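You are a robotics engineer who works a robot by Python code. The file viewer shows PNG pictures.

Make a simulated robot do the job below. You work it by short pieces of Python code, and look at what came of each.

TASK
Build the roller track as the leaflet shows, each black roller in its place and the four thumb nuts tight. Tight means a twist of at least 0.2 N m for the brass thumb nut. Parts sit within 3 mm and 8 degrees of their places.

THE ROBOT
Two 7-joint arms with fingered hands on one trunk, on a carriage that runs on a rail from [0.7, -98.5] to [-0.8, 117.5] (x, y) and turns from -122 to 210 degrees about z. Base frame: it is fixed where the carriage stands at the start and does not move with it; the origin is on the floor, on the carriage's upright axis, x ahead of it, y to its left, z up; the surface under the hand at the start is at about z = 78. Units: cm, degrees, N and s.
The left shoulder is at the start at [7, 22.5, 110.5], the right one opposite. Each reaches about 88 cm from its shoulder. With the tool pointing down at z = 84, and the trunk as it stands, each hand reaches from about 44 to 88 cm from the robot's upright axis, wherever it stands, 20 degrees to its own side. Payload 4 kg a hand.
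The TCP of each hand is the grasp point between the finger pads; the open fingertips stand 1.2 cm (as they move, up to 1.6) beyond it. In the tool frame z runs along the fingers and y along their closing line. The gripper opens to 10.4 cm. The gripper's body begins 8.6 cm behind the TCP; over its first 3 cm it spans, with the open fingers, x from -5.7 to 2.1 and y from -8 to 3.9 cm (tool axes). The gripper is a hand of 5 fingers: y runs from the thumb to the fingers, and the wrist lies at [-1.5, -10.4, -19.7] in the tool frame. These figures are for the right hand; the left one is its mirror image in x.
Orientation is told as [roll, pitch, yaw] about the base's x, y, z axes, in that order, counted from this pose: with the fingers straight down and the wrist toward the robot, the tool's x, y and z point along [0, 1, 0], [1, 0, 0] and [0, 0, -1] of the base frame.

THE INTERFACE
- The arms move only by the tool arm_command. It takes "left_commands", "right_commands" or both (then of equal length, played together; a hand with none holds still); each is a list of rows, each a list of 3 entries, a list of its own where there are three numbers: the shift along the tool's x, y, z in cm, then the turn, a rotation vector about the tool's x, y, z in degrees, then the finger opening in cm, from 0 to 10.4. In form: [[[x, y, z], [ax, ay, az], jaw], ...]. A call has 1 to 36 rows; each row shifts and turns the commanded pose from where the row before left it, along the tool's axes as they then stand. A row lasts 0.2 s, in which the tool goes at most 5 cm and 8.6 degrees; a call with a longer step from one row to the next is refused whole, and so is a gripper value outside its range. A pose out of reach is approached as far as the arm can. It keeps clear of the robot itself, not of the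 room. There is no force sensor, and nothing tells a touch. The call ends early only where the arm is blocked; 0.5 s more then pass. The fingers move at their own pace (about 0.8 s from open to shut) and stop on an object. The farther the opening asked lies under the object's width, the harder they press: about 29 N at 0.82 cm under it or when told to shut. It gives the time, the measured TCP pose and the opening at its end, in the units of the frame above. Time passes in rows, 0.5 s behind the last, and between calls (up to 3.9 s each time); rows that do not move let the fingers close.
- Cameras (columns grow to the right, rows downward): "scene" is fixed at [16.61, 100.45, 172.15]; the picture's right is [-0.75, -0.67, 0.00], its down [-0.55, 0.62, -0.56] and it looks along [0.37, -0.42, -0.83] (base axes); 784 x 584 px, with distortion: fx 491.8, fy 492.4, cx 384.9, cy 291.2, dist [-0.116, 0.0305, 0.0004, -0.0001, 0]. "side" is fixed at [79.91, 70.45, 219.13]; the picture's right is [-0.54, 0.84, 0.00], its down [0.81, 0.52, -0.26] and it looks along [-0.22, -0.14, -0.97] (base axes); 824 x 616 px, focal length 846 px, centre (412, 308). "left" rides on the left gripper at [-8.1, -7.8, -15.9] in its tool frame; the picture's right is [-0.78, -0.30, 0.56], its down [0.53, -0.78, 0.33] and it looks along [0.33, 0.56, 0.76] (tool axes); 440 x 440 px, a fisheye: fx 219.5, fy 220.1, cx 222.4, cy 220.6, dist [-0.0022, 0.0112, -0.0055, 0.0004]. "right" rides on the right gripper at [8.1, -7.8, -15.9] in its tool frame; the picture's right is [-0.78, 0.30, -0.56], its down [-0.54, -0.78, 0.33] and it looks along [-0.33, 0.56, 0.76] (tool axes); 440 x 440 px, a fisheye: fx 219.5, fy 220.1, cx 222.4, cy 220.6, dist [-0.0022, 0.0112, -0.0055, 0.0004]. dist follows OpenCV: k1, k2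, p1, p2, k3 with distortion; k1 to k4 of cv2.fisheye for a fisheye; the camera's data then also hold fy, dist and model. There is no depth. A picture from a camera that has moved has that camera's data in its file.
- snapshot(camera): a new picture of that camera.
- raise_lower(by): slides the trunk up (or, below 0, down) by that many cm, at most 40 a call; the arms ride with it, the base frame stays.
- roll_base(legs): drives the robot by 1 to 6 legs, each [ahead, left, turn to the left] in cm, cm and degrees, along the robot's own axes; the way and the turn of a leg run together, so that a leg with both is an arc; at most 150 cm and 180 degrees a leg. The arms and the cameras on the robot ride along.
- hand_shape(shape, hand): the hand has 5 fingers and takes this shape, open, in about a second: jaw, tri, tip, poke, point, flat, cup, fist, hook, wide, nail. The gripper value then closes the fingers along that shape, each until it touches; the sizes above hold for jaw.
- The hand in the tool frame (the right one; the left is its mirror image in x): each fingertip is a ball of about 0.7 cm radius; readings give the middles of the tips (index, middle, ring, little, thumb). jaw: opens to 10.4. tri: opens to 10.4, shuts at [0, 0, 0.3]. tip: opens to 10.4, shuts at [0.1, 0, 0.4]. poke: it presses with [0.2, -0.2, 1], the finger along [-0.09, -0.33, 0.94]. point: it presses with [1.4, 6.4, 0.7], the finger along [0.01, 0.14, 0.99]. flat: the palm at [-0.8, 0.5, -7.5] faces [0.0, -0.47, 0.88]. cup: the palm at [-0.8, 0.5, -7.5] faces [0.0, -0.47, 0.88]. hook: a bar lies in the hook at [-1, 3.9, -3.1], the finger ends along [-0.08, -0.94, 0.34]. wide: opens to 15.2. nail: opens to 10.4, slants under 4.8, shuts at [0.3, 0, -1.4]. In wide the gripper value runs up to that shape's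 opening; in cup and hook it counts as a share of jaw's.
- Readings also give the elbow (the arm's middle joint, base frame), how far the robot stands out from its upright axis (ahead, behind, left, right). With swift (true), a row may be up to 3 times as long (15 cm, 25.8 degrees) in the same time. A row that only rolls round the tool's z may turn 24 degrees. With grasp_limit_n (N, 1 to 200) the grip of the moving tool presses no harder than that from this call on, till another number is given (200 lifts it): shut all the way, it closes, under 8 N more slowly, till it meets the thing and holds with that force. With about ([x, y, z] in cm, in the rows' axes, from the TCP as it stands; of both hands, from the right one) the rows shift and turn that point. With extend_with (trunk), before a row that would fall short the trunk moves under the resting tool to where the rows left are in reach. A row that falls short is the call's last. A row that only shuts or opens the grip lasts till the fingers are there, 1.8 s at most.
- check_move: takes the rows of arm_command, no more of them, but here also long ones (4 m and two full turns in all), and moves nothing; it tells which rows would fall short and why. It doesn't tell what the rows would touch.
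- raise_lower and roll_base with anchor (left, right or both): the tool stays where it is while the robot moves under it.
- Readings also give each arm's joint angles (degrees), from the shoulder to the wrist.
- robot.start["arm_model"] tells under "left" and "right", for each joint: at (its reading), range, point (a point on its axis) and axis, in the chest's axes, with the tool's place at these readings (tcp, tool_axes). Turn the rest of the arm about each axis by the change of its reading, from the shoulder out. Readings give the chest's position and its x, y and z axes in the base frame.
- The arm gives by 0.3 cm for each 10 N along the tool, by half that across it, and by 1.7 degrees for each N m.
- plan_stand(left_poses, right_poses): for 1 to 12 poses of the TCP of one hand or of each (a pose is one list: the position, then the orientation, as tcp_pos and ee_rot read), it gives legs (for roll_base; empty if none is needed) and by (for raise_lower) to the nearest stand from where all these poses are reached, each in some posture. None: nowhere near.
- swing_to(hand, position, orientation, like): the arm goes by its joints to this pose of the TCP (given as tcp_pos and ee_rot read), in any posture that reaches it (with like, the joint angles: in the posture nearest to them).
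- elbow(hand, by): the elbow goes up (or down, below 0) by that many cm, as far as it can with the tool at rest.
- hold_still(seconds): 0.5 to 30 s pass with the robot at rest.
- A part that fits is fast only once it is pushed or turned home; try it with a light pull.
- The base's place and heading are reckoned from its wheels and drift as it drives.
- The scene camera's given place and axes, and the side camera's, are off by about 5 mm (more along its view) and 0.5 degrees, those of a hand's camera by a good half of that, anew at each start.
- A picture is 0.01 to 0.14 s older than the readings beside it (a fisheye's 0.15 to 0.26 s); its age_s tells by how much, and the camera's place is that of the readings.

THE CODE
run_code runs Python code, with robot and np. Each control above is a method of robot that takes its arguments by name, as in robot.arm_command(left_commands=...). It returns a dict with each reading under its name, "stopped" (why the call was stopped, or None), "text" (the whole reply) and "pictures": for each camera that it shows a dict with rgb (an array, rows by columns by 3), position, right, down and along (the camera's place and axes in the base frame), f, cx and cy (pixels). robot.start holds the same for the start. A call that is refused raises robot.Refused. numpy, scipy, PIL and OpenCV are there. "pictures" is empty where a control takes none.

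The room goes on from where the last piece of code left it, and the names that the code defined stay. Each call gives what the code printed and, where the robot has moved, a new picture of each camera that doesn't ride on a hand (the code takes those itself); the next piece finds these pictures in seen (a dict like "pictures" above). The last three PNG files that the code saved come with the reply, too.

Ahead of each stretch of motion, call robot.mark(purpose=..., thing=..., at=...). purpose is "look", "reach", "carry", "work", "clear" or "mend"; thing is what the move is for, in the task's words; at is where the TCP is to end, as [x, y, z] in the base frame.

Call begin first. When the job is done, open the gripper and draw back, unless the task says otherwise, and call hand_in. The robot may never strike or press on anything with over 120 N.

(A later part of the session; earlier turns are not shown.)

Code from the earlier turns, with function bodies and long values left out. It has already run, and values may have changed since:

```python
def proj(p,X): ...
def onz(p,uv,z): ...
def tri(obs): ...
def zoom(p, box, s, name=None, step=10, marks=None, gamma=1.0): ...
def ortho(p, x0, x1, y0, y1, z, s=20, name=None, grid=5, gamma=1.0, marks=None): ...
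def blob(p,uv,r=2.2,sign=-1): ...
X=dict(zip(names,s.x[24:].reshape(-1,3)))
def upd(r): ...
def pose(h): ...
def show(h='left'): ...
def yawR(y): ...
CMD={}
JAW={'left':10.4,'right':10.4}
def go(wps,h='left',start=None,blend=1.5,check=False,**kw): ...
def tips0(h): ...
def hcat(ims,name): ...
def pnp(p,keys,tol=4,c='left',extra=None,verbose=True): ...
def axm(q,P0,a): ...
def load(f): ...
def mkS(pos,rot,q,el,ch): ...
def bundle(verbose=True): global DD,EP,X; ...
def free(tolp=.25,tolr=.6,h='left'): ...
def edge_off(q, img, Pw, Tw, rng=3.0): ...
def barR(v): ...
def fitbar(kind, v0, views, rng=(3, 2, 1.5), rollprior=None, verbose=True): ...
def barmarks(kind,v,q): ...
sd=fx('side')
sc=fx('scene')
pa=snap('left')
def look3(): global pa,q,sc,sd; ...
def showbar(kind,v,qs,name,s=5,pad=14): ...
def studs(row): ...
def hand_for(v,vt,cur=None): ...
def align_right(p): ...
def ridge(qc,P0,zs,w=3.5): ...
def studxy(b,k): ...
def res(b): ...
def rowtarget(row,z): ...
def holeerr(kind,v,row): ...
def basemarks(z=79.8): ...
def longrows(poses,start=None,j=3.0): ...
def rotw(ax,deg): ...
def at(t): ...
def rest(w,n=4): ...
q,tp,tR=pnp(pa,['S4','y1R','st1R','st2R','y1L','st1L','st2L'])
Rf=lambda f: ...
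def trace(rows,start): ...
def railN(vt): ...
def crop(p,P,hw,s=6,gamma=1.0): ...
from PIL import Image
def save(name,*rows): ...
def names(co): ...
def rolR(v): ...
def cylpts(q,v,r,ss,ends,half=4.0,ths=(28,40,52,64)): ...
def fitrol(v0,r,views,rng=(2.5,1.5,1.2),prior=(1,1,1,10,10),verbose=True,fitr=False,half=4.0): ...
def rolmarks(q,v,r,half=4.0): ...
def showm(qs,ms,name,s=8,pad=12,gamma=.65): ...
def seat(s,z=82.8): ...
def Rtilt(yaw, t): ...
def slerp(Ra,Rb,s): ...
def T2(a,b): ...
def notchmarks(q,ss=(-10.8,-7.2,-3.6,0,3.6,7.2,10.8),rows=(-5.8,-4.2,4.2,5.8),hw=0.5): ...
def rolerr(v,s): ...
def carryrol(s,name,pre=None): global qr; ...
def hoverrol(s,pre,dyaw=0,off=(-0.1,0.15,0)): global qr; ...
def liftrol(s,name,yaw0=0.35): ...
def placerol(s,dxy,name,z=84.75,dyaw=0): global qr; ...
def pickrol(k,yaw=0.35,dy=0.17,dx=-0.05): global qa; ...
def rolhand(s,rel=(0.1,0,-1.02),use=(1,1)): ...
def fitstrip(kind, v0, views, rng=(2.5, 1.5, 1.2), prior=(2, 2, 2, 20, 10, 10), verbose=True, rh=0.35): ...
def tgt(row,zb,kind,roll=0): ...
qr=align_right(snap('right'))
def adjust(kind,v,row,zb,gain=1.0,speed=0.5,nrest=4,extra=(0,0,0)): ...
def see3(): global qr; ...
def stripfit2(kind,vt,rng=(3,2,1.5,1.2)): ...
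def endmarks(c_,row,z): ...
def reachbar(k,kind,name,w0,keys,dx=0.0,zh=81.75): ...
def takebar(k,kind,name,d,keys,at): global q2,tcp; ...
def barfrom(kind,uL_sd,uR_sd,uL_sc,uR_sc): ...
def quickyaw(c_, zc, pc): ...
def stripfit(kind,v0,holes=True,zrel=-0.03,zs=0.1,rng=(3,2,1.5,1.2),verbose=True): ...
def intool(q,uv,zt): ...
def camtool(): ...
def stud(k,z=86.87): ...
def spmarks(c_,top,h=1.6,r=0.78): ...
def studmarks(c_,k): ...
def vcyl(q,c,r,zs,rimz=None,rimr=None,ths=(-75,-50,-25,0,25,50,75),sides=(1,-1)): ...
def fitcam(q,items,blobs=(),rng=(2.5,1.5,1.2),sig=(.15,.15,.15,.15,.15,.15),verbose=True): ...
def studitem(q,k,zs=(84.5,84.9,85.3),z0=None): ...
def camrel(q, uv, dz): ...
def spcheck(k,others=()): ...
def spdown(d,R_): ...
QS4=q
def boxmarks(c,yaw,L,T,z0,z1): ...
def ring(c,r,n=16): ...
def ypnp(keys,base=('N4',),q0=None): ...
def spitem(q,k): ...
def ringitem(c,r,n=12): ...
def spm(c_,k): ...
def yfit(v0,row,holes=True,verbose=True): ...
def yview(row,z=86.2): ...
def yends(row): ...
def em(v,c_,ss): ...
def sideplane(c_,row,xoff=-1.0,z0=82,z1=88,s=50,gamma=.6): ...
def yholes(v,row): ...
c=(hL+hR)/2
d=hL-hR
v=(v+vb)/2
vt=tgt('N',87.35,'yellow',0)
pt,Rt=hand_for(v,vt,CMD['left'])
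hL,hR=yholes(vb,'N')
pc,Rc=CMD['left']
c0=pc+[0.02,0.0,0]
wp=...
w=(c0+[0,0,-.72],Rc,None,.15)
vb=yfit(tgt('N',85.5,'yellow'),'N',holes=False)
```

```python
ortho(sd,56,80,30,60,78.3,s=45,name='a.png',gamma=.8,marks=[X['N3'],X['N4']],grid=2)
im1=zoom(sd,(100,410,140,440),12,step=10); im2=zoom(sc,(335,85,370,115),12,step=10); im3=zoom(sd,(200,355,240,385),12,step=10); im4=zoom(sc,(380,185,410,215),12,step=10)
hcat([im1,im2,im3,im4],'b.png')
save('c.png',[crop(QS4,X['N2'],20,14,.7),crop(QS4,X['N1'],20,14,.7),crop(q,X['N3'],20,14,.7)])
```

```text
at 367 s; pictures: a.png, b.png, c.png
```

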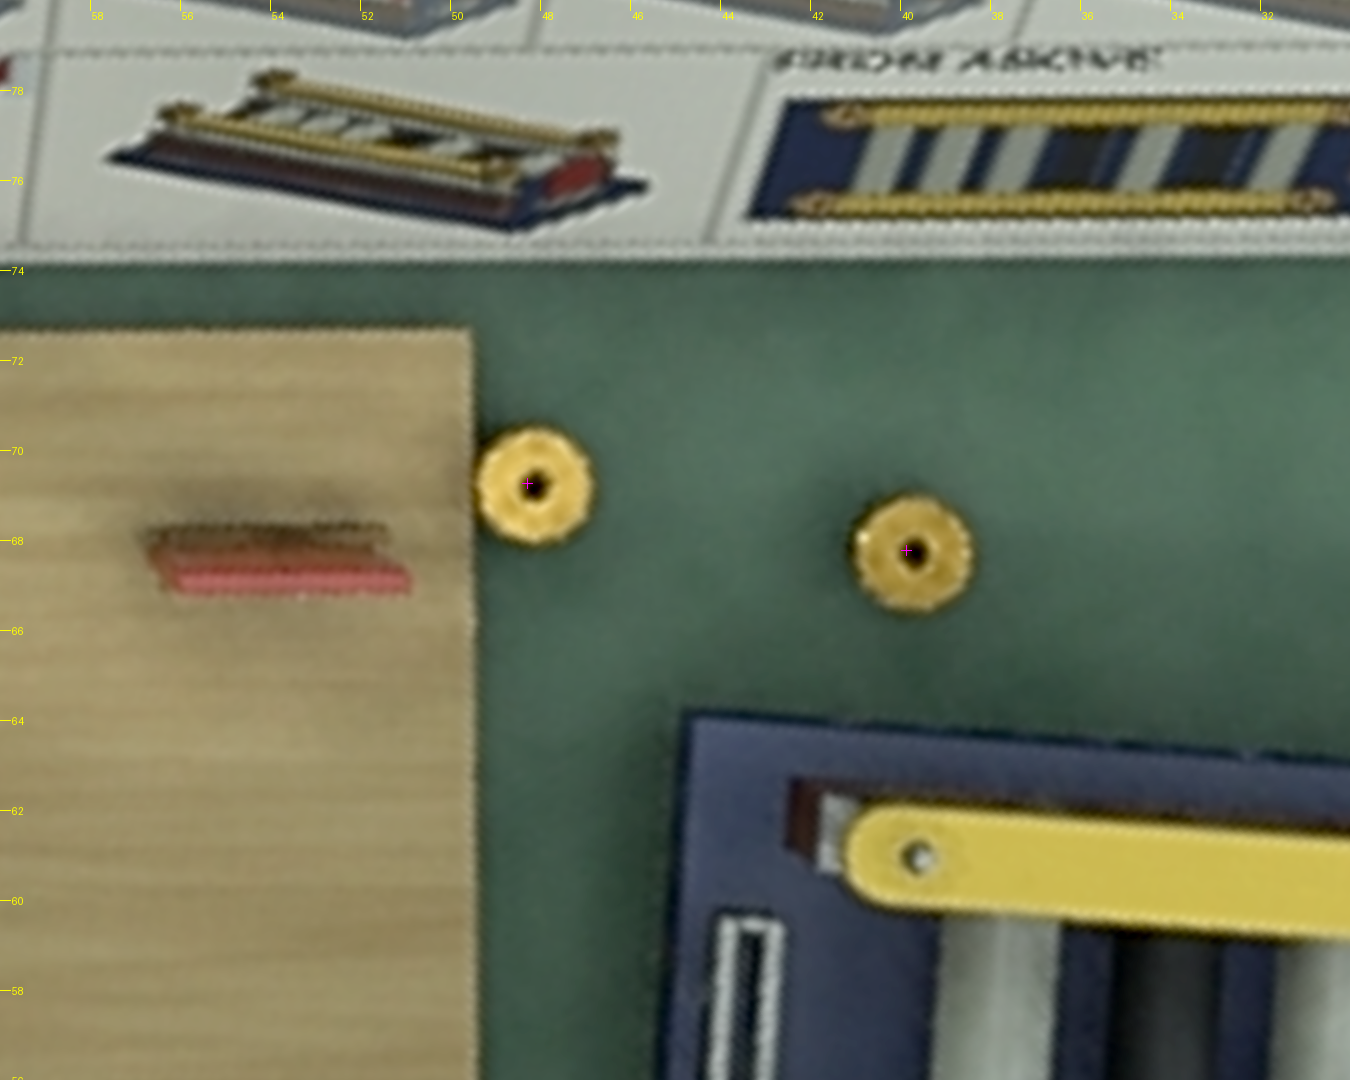

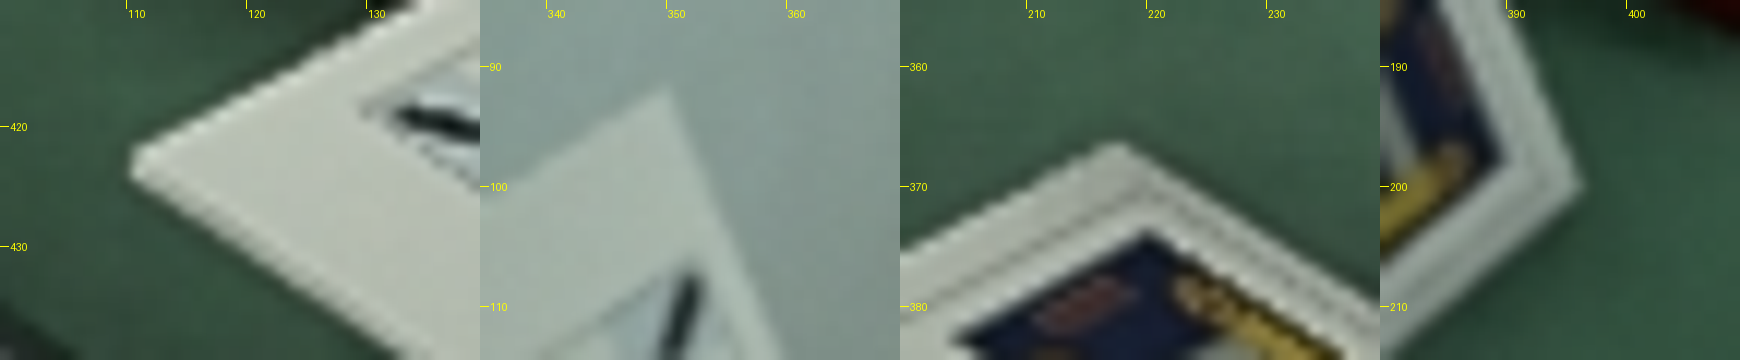

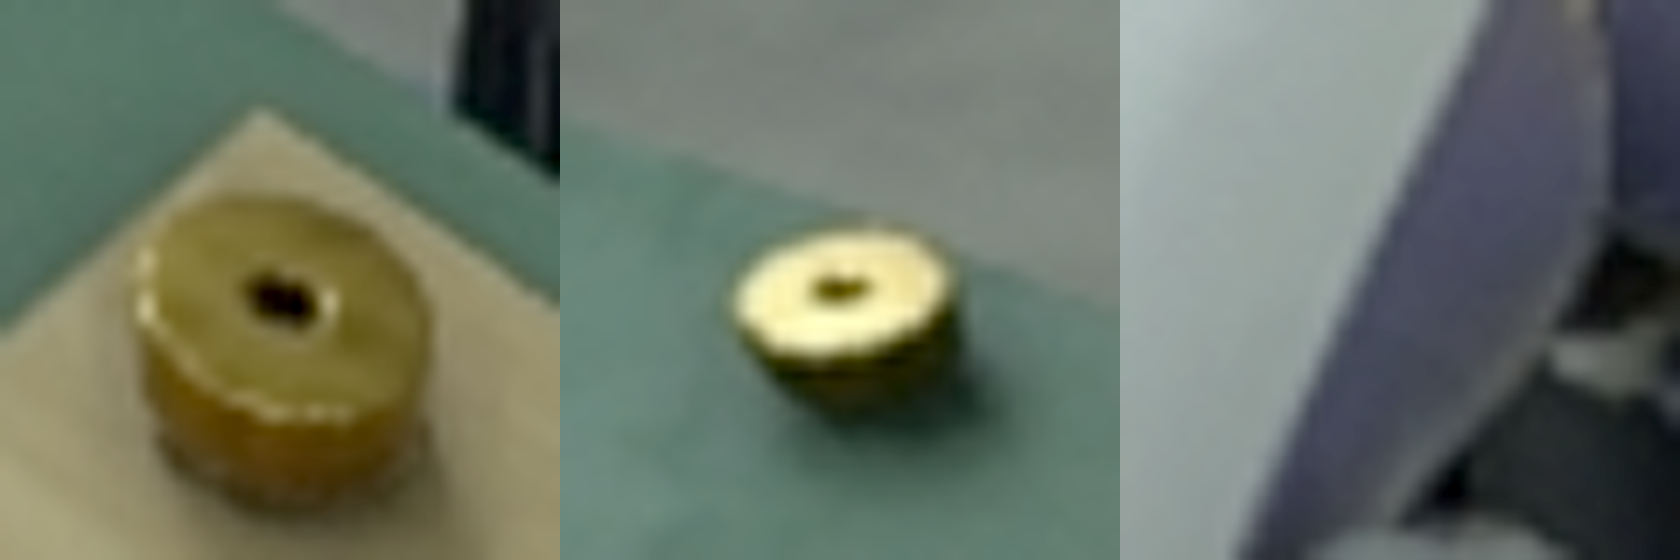

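```python
Tt=tri([(sd,np.array([110.6,421.8])),(sc,np.array([350.3,91.7]))]); Tb=tri([(sd,np.array([217.6,366.2])),(sc,np.array([396.3,199.8]))]); print(Tt,Tb)
LT,LB=Tt[0],Tb[0]; ln=np.cross(LT-LB,[0,1,0]); ln/=np.linalg.norm(ln); ln*=-np.sign(ln[0]); print(ln)
def handsph(w):
    h=w/2
    S=[(0,-(h+.8),.3,.75),(0,-(h+1.6),-1.6,.95),(.2,-(h*.6+3.0),-4.4,1.2),(.5,-3.6,-7,1.9),
       (-.9,h+.7,.4,.75),(-1,h+1.9,-1.2,.85),(-1.1,h*.7+3.0,-3.5,.95),(-1,2.8,-7.5,1.3),
       (.85,h+.7,.4,.75),(.85,h+2.2,-.8,.85),(.85,h*.7+3.7,-3,.95),(.9,2.9,-7.5,1.3),
       (2.6,2.6,-4.2,.9),(2.5,.7,-4.3,.8),(2.5,-.7,-5.6,.75),(4.2,2.3,-4.8,.85),(3.9,.7,-4.9,.8),(3.7,-.8,-6.2,.75),(4.4,2.4,-8,1.3)]
    S+=[(x,y,z,1.2) for x in (-1.2,1.7,4.6) for y in (-6.8,-2,2.7) for z in (-9.8,-11.5)]+[(1.5,-10.4,-19.7,5),(1.5,-7.5,-15,3.5),(-8.1,-7.8,-16.5,2.2)]
    return np.array(S)
def dbox(P,c,yaw,half):
    R_=rotw([0,0,1],yaw); d=np.abs((P-c)@R_)-half; return np.linalg.norm(np.maximum(d,0),axis=1)+np.minimum(d.max(1),0)
OBS={'stop':([67.7,54.05,81.8],0,[.25,2.5,3.25]),'tray':([55,69.9,78.2],0,[17.7,20.4,.35]),'base':([56.03,28.3,79],-4.38,[7,17,1]),
     'F':(tgt('F',83,'yellow')[:3]*[1,1,0]+[0,0,83.1],-4.38,[1,15,3.1]),'N':(tgt('N',83,'yellow')[:3]*[1,1,0]+[0,0,83.1],-4.38,[1,15,3.1])}
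for k in ('FL','FR','NL','NR'): OBS[k]=(stud(k,86.8),0,[1.2,1.2,.65])
def clear(p,R_,w,skip=()):
    S=handsph(w); P=p+S[:,:3]@R_.T; out={}
    for k,(c,y,h) in OBS.items():
        if k not in skip: out[k]=(dbox(P,np.array(c),y,np.array(h))-S[:,3]).min()
    m=(P[:,1]>LB[1]-S[:,3]); out['leaflet']=(((P-LB)@ln-S[:,3])[m]).min() if m.any() else 99
    k=sorted(out,key=out.get)[:2]; return [(a,round(float(out[a]),2)) for a in k]
for n in ('N3','N4'):
    print(n,[(y,clear(X[n]*[1,1,0]+[0,0,79.25],yawR(y),3.6)) for y in ((-110,-90,-70,-55,-40,40,70,90) if n=='N3' else (-30,-20,-15,-10,-5,0,-170,-180,-190))])
```

```text
(array([ 89.42,  28.55, 104.42]), [array([-0., -0.]), array([-0.,  0.])]) (array([74.38, 28.59, 78.7 ]), [array([0., 0.]), array([ 0., -0.])])
[-0.86  0.    0.5 ]
N3 [(-110, [('base', 1.05), ('F', 1.65)]), (-90, [('base', 2.28), ('FL', 2.47)]), (-70, [('base', 1.6), ('FL', 1.93)]), (-55, [('base', 0.91), ('FL', 1.0)]), (-40, [('FL', 0.17), ('F', 0.27)]), (40, [('F', -0.02), ('FL', 0.4)]), (70, [('F', 0.28), ('FL', 0.28)]), (90, [('FL', -1.19), ('F', -0.41)])]
N4 [(-30, [('tray', -0.35), ('stop', 0.0)]), (-20, [('tray', -0.23), ('stop', 0.52)]), (-15, [('tray', -0.07), ('stop', 0.7)]), (-10, [('tray', 0.12), ('stop', 0.49)]), (-5, [('tray', -0.09), ('stop', 0.18)]), (0, [('tray', -0.27), ('stop', -0.1)]), (-170, [('tray', 0.07), ('leaflet', 0.57)]), (-180, [('tray', -0.31), ('leaflet', 0.66)]), (-190, [('tray', -0.45), ('leaflet', 1.02)])]
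at 367 s; pictures: none, as the robot has not moved
```

```python
def test(poses,j=3.6):
    rows=longrows(poses,start=CMD['left'],j=j); r=robot.check_move(left_commands=rows); print(r['text'].split('left fingertips')[0][:600])
pc,Rc=CMD['left']; N3=X['N3']
P=[(pc+[0,0,4],Rc),(N3+[0,0,10],yawR(-70)),(N3,yawR(-70)),(N3+[0,0,10],yawR(-70))]+[(stud('FL',88),yawR(y)) for y in (0,40,60,80,100,60,0,-60,-120,-150,-170,-190)]
test(P)
for k,ys in (('FL',(0,-60,-120,-150,-170,-190,-210,-120,-30,30,50,70,90)),('NL',(0,-60,-120,-150,-170,-190,-210,-120,-30,30,50,70)),('NR',(0,-60,-120,-150,-170,-190,-210,-120,-30,30,50,70)),('FR',(0,-60,-100,-120,-140,-160,-120,-30,30,50,70))):
    print(k,ys); test([(pc+[0,0,4],Rc)]+[(stud(k,87.5),yawR(y)) for y in ys])
```

```text
every row is in reach

FL (0, -60, -120, -150, -170, -190, -210, -120, -30, 30, 50, 70, 90)
every row is in reach

NL (0, -60, -120, -150, -170, -190, -210, -120, -30, 30, 50, 70)
every row is in reach

NR (0, -60, -120, -150, -170, -190, -210, -120, -30, 30, 50, 70)
every row is in reach

FR (0, -60, -100, -120, -140, -160, -120, -30, 30, 50, 70)
left hand would fall short: row 6, 7, 8, 12 (row 6: joint 4 at its end (1 is at the shoulder); short by 0.2 cm and 7.0 degrees; the last pose is in reach with the trunk moved by -5.0 cm; with extend_with the robot looks for a place from which the rows are in reach)
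at 367 s; pictures: scene, side
```

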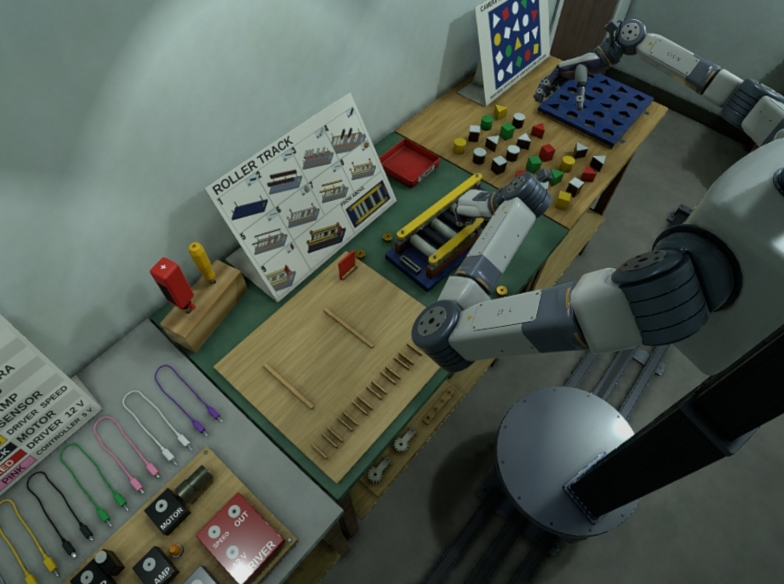

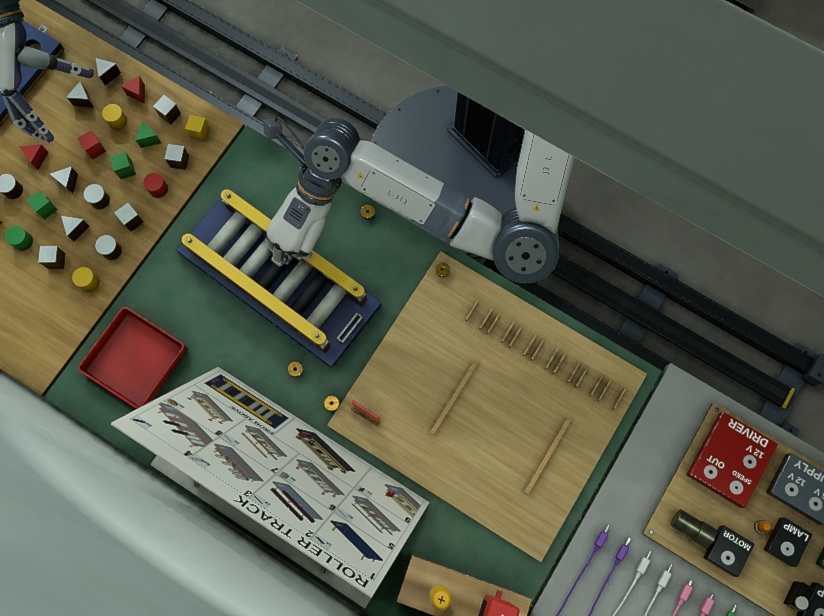

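```python
pc,Rc=CMD['left']
robot.mark(purpose='clear',thing='yellow guide',at=(pc+[0,0,3]).tolist())
go([(pc+[0,0,.15],Rc,3.2,.2)],start=CMD['left'])
Rn=yawR(-70); h=N3-0.03*Rn[:,1]+[0,0.05,2.2]; w=(h,Rn,3.7,1.3)
robot.mark(purpose='reach',thing='brass thumb nut',at=[N3[0],N3[1],79.3])
path=[(pc+[0,0,2.6],Rc,3.2,1.8),(np.array([58,33,90.5]),yawR(-38),3.7,3),(np.array([67.2,39.2,90.0]),yawR(-68),3.7,3),(h+[0,0,3],Rn,3.7,2.6),w]+rest(w,4)
go(path,start=CMD['left'],blend=1.8)
see3()
uv=blob(q,blob(q,proj(q,N3),4.5),3.6); print(uv,onz(q,uv,N3[2]),'in tool',pose('left')[1].T@(onz(q,uv,N3[2])-pose('left')[0]))
save('a.png',[crop(q,N3,45,10,.7),crop(q,stud('FL',86),45,10,.7)])
Image.fromarray(q['rgb']).resize((1100,1100),Image.BICUBIC).save('b.png')
```

```text
rows 3 err [ 0.14 -0.02  0.08] [ 0.23 -0.01  0.16]
t 368.3 stopped None pos [51.16, 28.97, 86.18] rot [-1.1, -2.5, -3.4] w 3.27 q [37.5, 29.2, -61.6, 114.9, 9.2, -93.8, 74.0] elbow [34.77, 62.45, 98.83] chest [-0.23, 32.94, 122.35]
  tips [[-0.82, 2.33, 0.44], [0.92, 2.29, 0.43], [2.54, -0.7, -5.65], [3.55, -0.78, -6.18], [0.01, -2.38, 0.26]]
rows 18 err [ 0.    0.08 -0.05] [ 0.28  0.1  -0.  ]
t 372.0 stopped None pos [67.75, 40.02, 81.36] rot [0.0, 0.3, -70.0] w 3.64 q [49.8, 39.0, -55.2, 66.5, 84.7, -55.2, -44.5] elbow [38.42, 66.72, 105.46] chest [-0.23, 32.94, 122.33]
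  tips [[-0.9, 2.54, 0.46], [0.92, 2.63, 0.41], [2.54, -0.7, -5.65], [3.55, -0.78, -6.18], [0.08, -2.62, 0.3]]
right shift [[-0.3700000047683716, -0.03999999910593033], [-0.5899999737739563, -0.019999999552965164], [-0.6700000166893005, 0.07000000029802322]]
[239.43 266.3 ] [67.88 40.06 79.21] in tool [0.14 0.02 2.15]
at 372 s; pictures: scene, side, a.png, b.png
```

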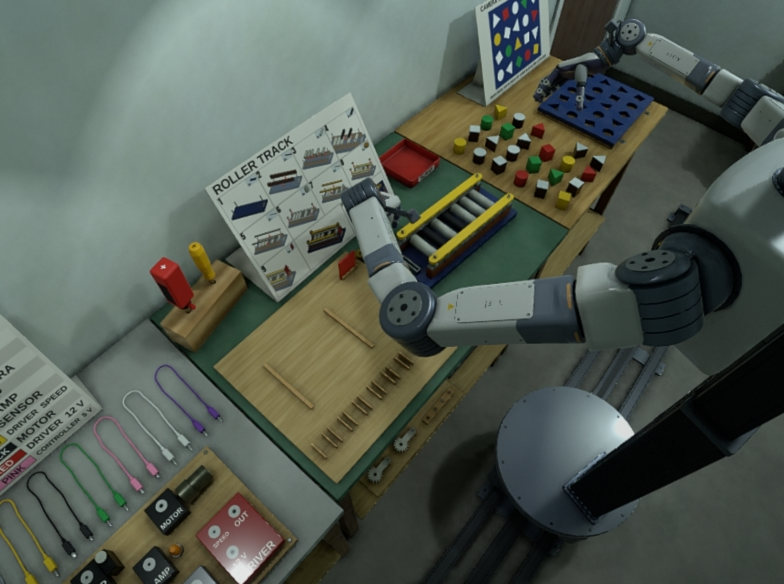

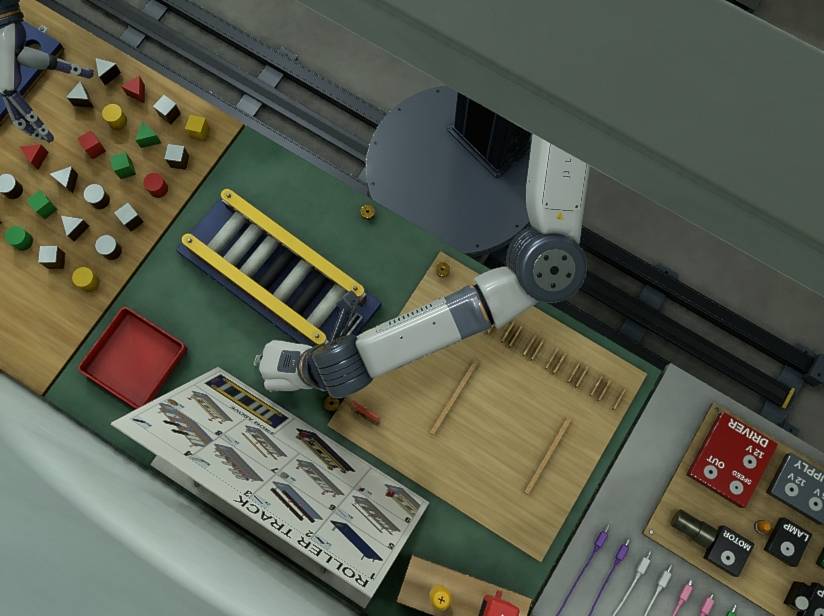

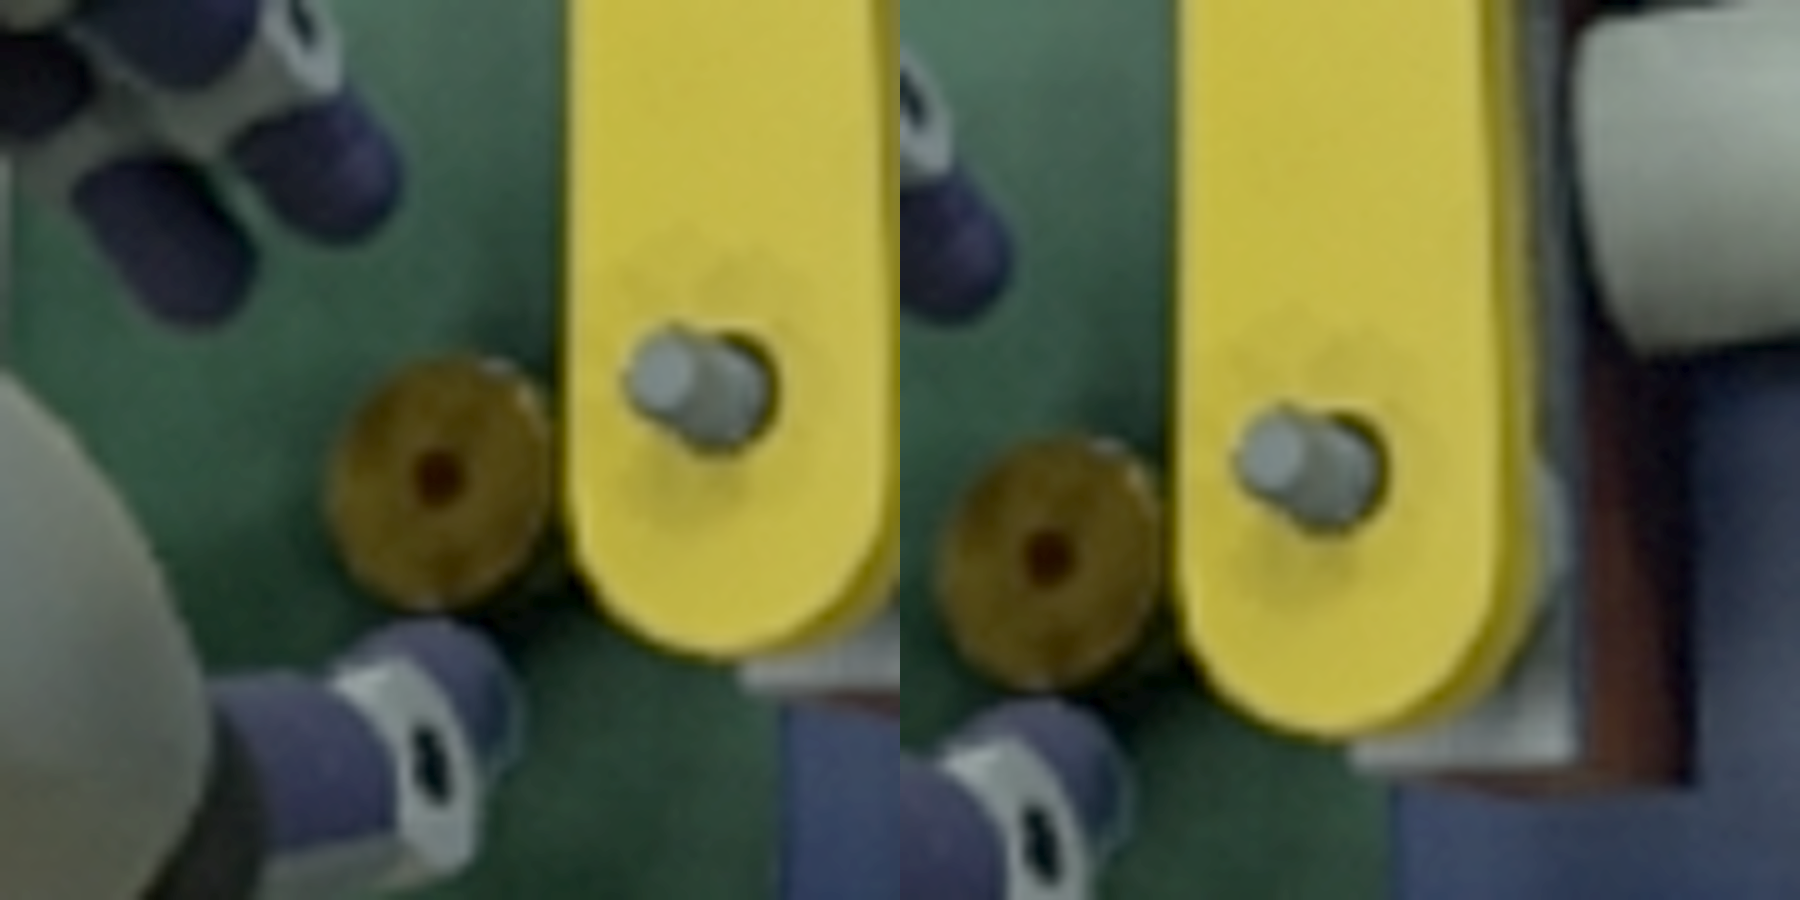

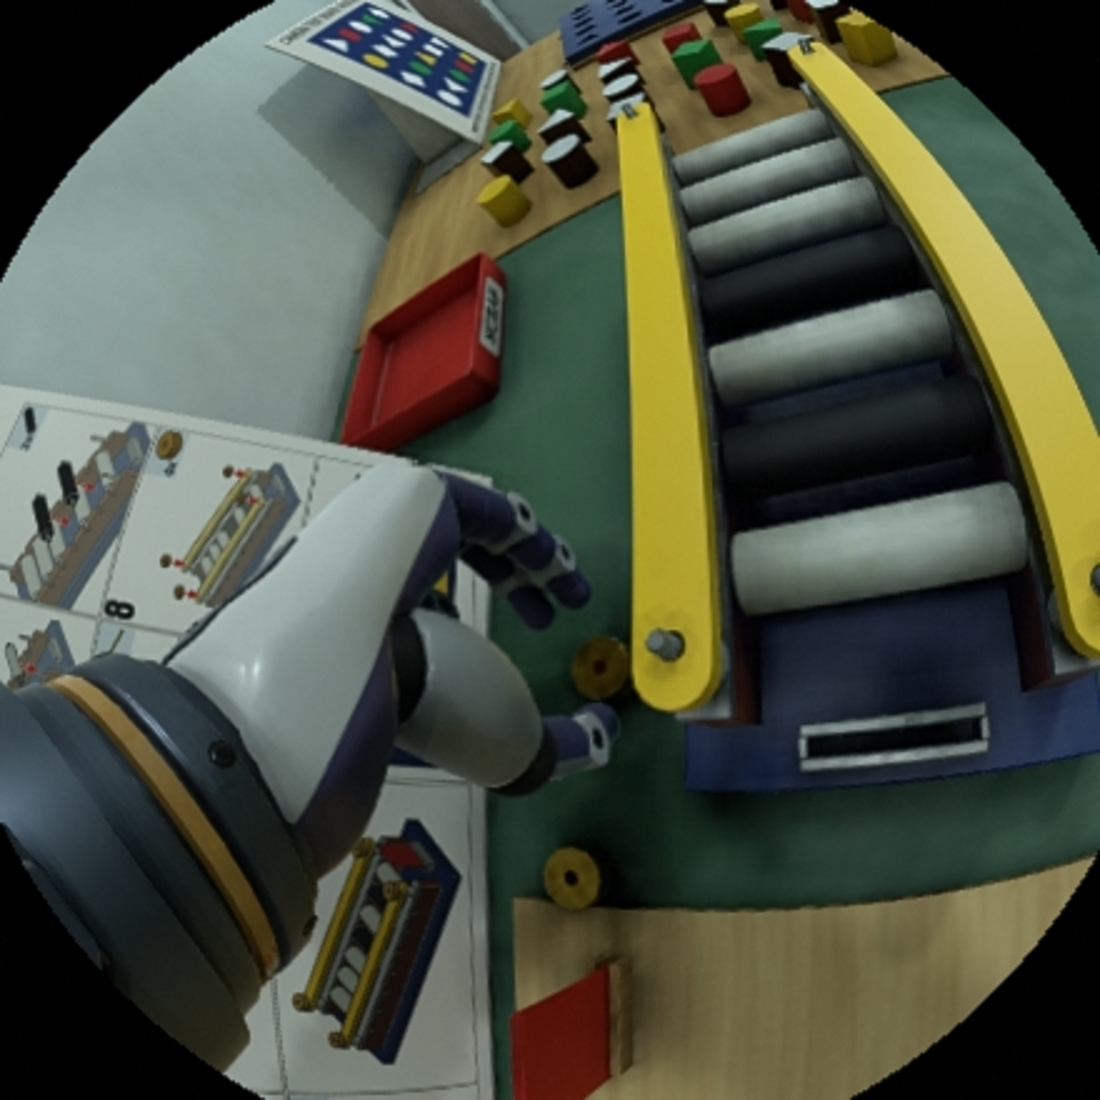

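```python
QN3=q
u0=np.round(proj(q,stud('FL',86)))-45; tipuv=u0+(np.array([1270-900,460])+.5)/10-.5
q2,tcp,Rm=pnp(pa,['N4'],extra=[(stud('FL'),tipuv),(N3,uv)]); QN3=q2
pc,Rc=CMD['left']; p=pc+0.12*Rc[:,0]+0.02*Rc[:,1]; p[2]=79.22+(pc[2]-tcp[2])*.5; print(p)
go([(p+[0,0,.7],Rc,None,.8),(p,Rc,None,.4)]+rest((p,Rc,None),1),start=CMD['left'],blend=.2)
see3(); uv=blob(q,blob(q,(226,262),5.5),3.8); print(uv,onz(q,uv,N3[2]),'in tool',pose('left')[1].T@(onz(q,uv,N3[2])-pose('left')[0]))
save('a.png',[crop(q,N3,45,10,.6),crop(qr,N3,25,18,.6)])
```

```text
pnp ['N4'] d [-0.22 -0.15  0.14  0.01 -0.19 -0.  ] res [0.08 0.11 0.14] tcp [67.53 39.87 81.5 ]
[67.87 39.96 79.18]
rows 5 err [-0.06  0.12  0.04] [0.19 0.07 0.  ]
t 373.3 stopped None pos [67.81, 40.08, 79.22] rot [0.0, 0.2, -70.0] w 3.64 q [48.6, 37.2, -54.9, 62.9, 85.1, -53.8, -47.6] elbow [38.45, 66.11, 104.8] chest [-0.24, 32.94, 122.33]
  tips [[-0.9, 2.54, 0.46], [0.92, 2.63, 0.41], [2.54, -0.7, -5.65], [3.55, -0.78, -6.18], [0.08, -2.62, 0.3]]
right shift [[-0.33000001311302185, -0.05000000074505806], [-0.5799999833106995, -0.029999999329447746], [-0.6700000166893005, 0.07000000029802322]]
[228.88 261.49] [67.83 40.02 79.21] in tool [-0.    0.07  0.01]
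at 373 s; pictures: scene, side, a.png
```

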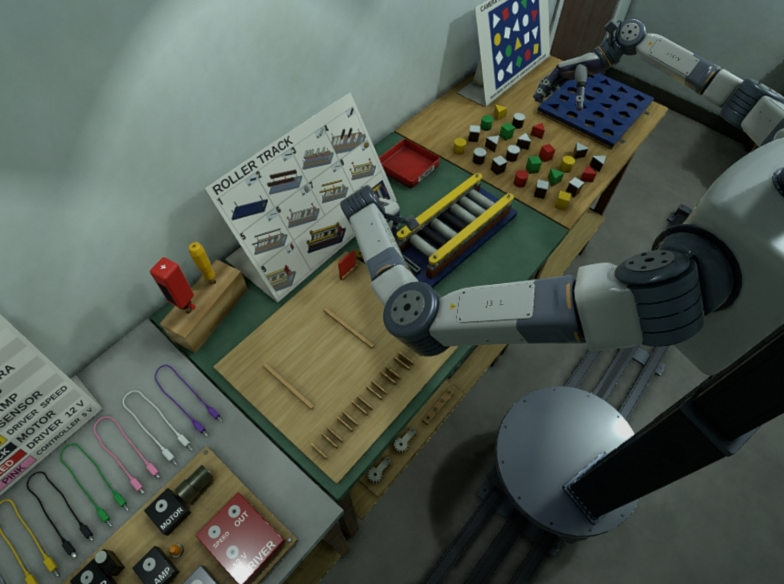

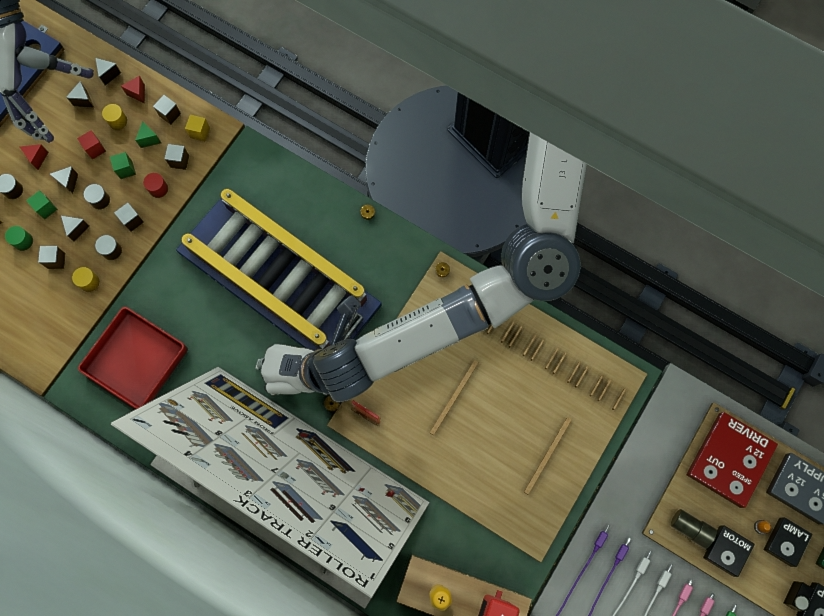

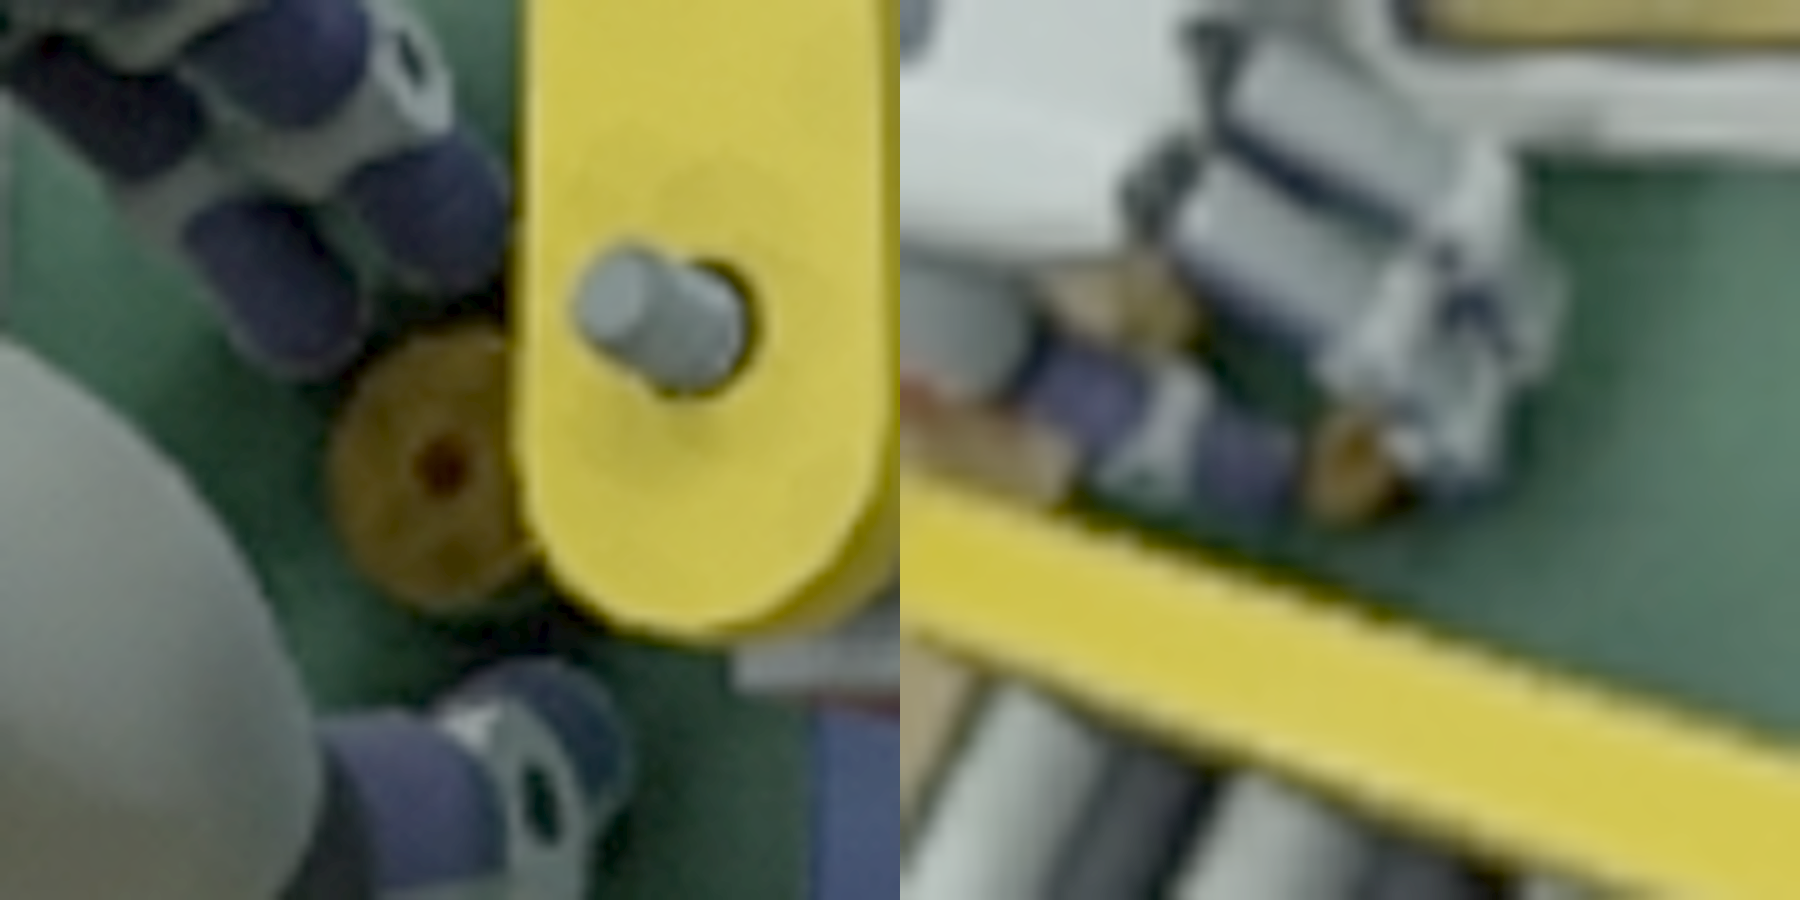

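```python
pc,Rc=CMD['left']
r=upd(robot.arm_command(left_commands=[[[0,0,0.08],[0,0,0],3.7],[[0,0,0],[0,0,0],0],[[0,0,0],[0,0,0],0]],grasp_limit_n=8)); JAW['left']=0; CMD['left']=(pc-[0,0,.08],Rc); show()
look3(); a1=crop(q,pose('left')[0],35,12,.6); print(blob(q,(228,261.5),3.8))
robot.mark(purpose='carry',thing='brass thumb nut',at=stud('FL',87.5).tolist())
pc,Rc=CMD['left']
go([(pc+[0,0,.5],Rc,0,.4),(pc+[0,0,2.5],Rc,0,.8)],start=CMD['left'])
see3(); a2=crop(q,pose('left')[0],35,12,.6); print(blob(q,(228,261.5),3.8))
save('a.png',[a1,a2],[crop(qr,pose('left')[0],20,16,.6)])
```

```text
t 375.0 stopped None pos [67.8, 40.08, 79.24] rot [0.0, 0.2, -70.0] w 1.73 q [48.6, 37.2, -54.9, 62.9, 85.1, -53.8, -47.6] elbow [38.45, 66.11, 104.8] chest [-0.28, 32.94, 122.33]
  tips [[-0.8, 1.47, 0.38], [0.87, 1.37, 0.39], [2.5, -0.71, -5.88], [3.69, -0.86, -6.52], [0.05, -1.74, 0.28]]
[228.47 263.48]
rows 6 err [-0.03  0.03  0.08] [ 0.28  0.1  -0.  ]
t 376.7 stopped None pos [67.84, 39.99, 81.68] rot [0.0, 0.3, -70.0] w 1.67 q [50.6, 39.3, -56.3, 66.4, 85.5, -55.0, -44.5] elbow [38.48, 66.73, 105.81] chest [-0.23, 33.04, 122.49]
  tips [[-0.87, 1.38, 0.46], [0.87, 1.37, 0.39], [2.63, -0.48, -6.47], [3.62, -0.48, -7.11], [0.05, -1.74, 0.28]]
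right shift [[-0.33000001311302185, -0.009999999776482582], [-0.550000011920929, -0.019999999552965164], [-0.6399999856948853, 0.09000000357627869]]
[229.04 262.89]
at 377 s; pictures: scene, side, a.png
```

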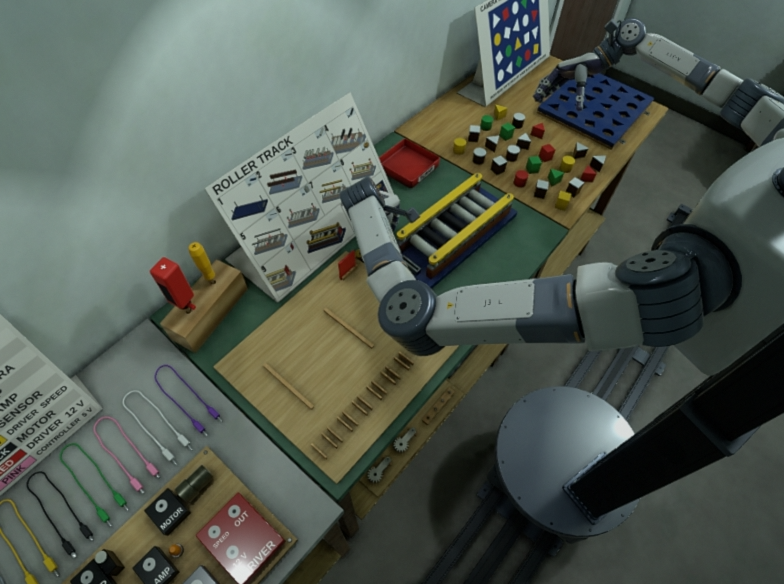

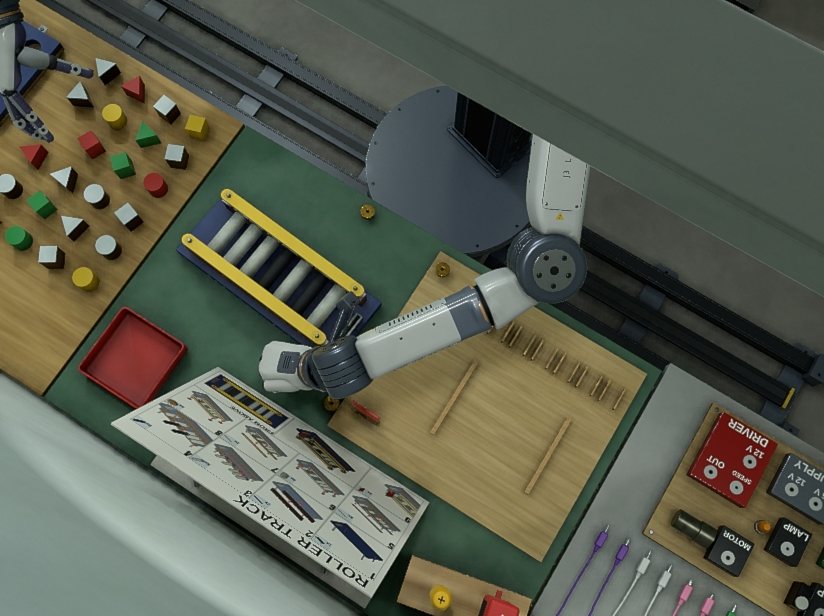

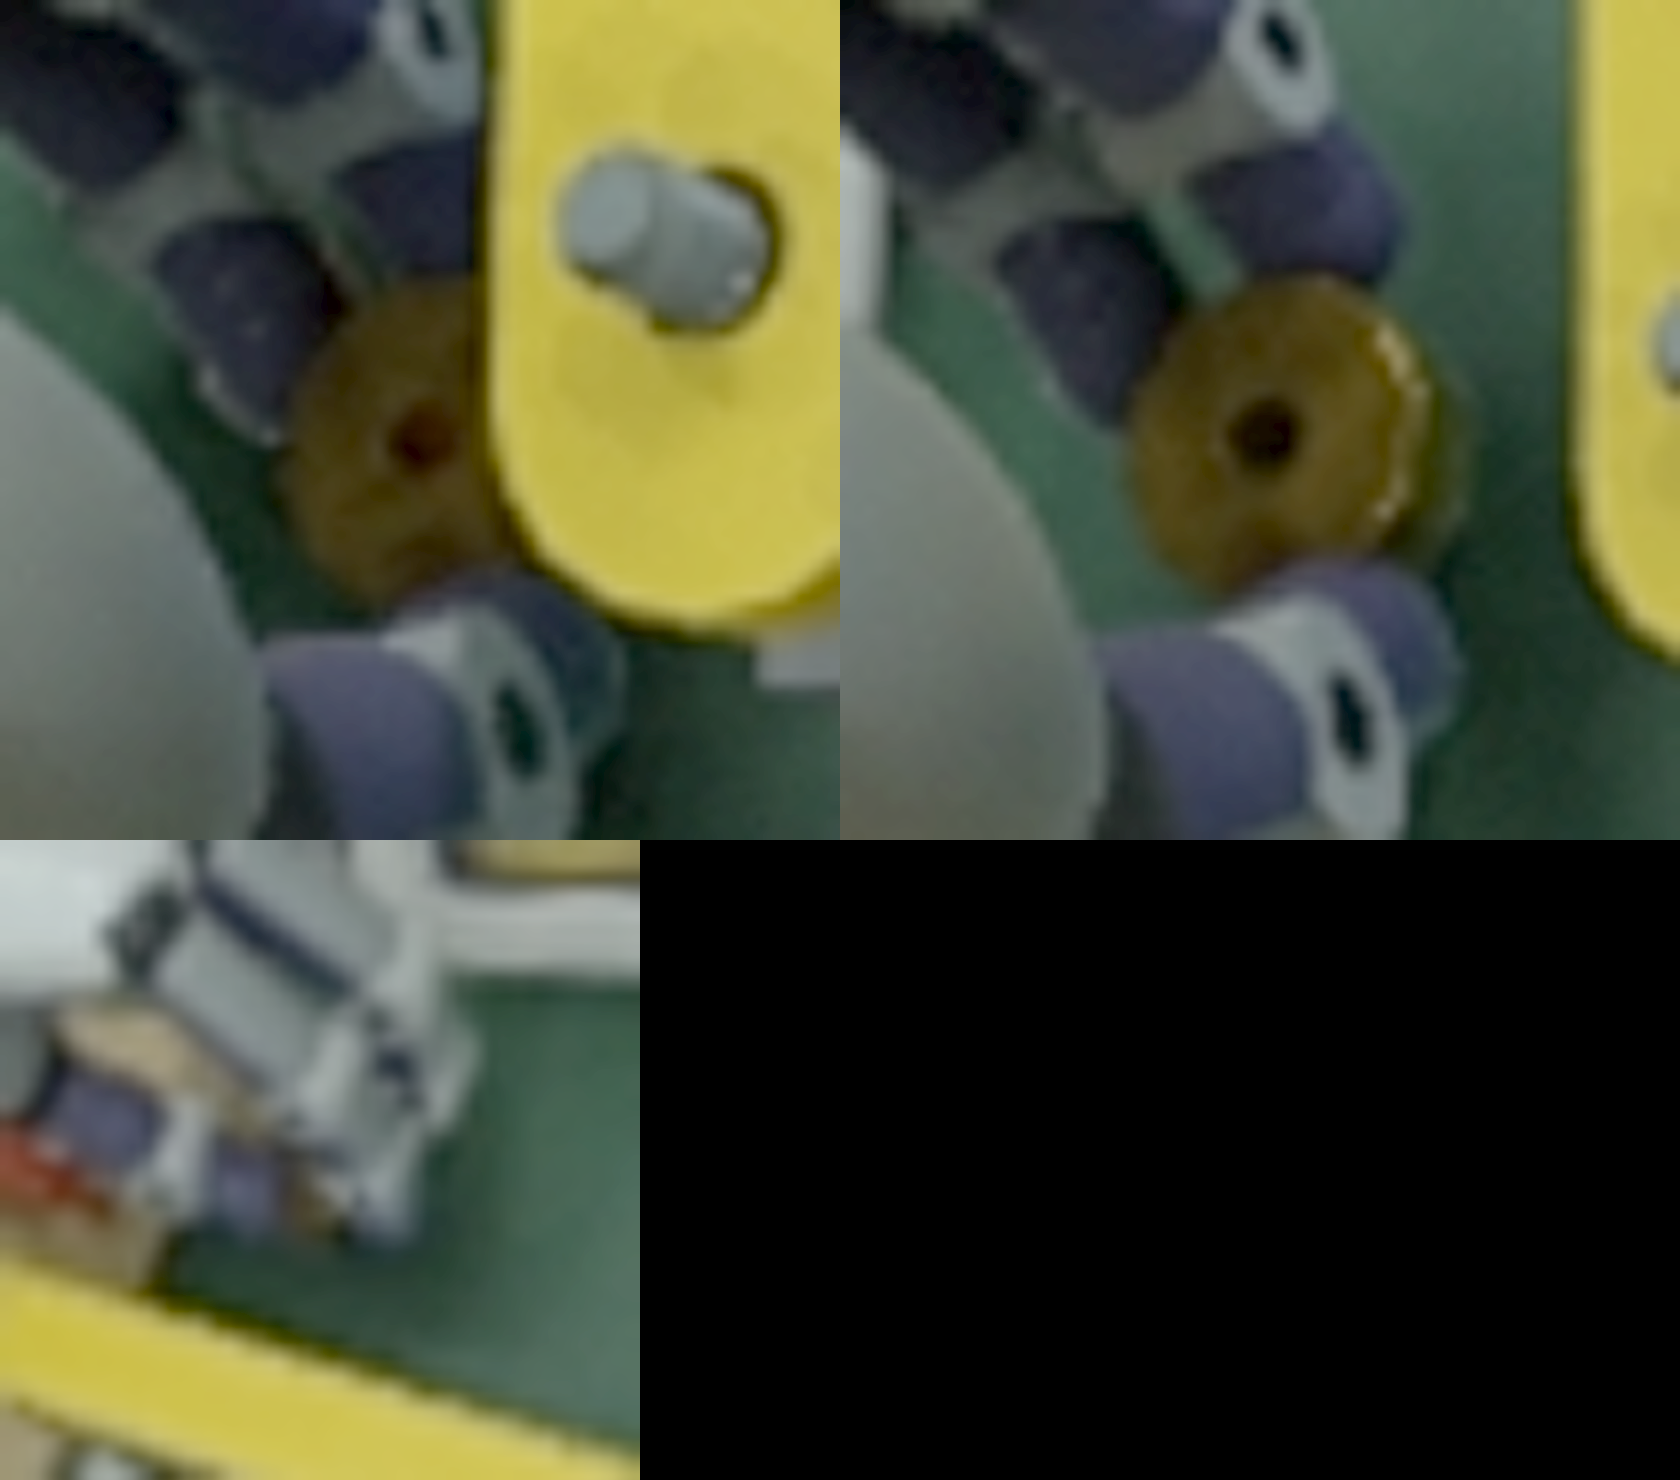

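```python
print([(z,(proj(QN3,stud('FL',z))-proj(QN3,stud('FL'))).round(2)) for z in (86.3,86.2,86.1)])
NUV=blob(q,(229,262.9),3.8); nt=intool(q,NUV,0.03); print(nt, pose('left')[1].T@(q['position']-pose('left')[0]))
pc,Rc=CMD['left']; R1=yawR(70)
h=stud('FL',88.75)-R1@[nt[0],nt[1],0]; w=(h,R1,0,0.8)
path=[(pc+[0,0,5.5],yawR(-62),0,2.0),(pc+[-1.5,0.4,8.8],yawR(-30),0,2),(h+[0.8,-.2,1.8],yawR(50),0,1.5),(h+[0,0,.6],R1,0,1.0),w]+rest(w,6)
go(path,start=CMD['left'],blend=1.0,check=True)
go(path,start=CMD['left'],blend=1.0)
see3(); print(blob(q,NUV,3.8))
save('a.png',[crop(q,stud('FL',87),40,11,.6),crop(qr,stud('FL',87),20,22,.6)],[crop(sc,stud('FL',87),20,22,.6)])
Image.fromarray(q['rgb']).resize((1100,1100),Image.BICUBIC).save('b.png')
```

```text
[(86.3, array([3.96, 1.89])), (86.2, array([4.62, 2.21])), (86.1, array([5.27, 2.52]))]
[ 0.06 -0.06  0.03] [ -7.85  -7.67 -16.18]
24 every row is in reach
left fingertips at the last pose, as now bent (base frame): [[63.5, 42.4, 88.3], [61.7, 42.9, 88.3], [59.5, 41.8, 95.2], [58.6, 42.2, 95.8], [61.5, 39.7, 88.4]]
rows 24 err [-0.05 -0.    0.01] [ 0.35  0.09 -0.1 ]
t 382.0 stopped None pos [62.08, 41.42, 88.76] rot [0.2, -0.3, 69.9] w 1.65 q [67.2, 30.6, -80.0, 84.6, 44.5, -113.4, 133.0] elbow [43.5, 60.95, 111.38] chest [-0.25, 33.0, 122.56]
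  tips [[-0.96, 1.38, 0.42], [0.9, 1.23, 0.48], [2.63, -0.48, -6.47], [3.62, -0.48, -7.11], [0.13, -1.76, 0.32]]
right shift [[-0.4300000071525574, -0.09000000357627869], [-0.6299999952316284, -0.019999999552965164], [-0.75, 0.029999999329447746]]
[228.9  263.82]
at 382 s; pictures: scene, side, a.png, b.png
```

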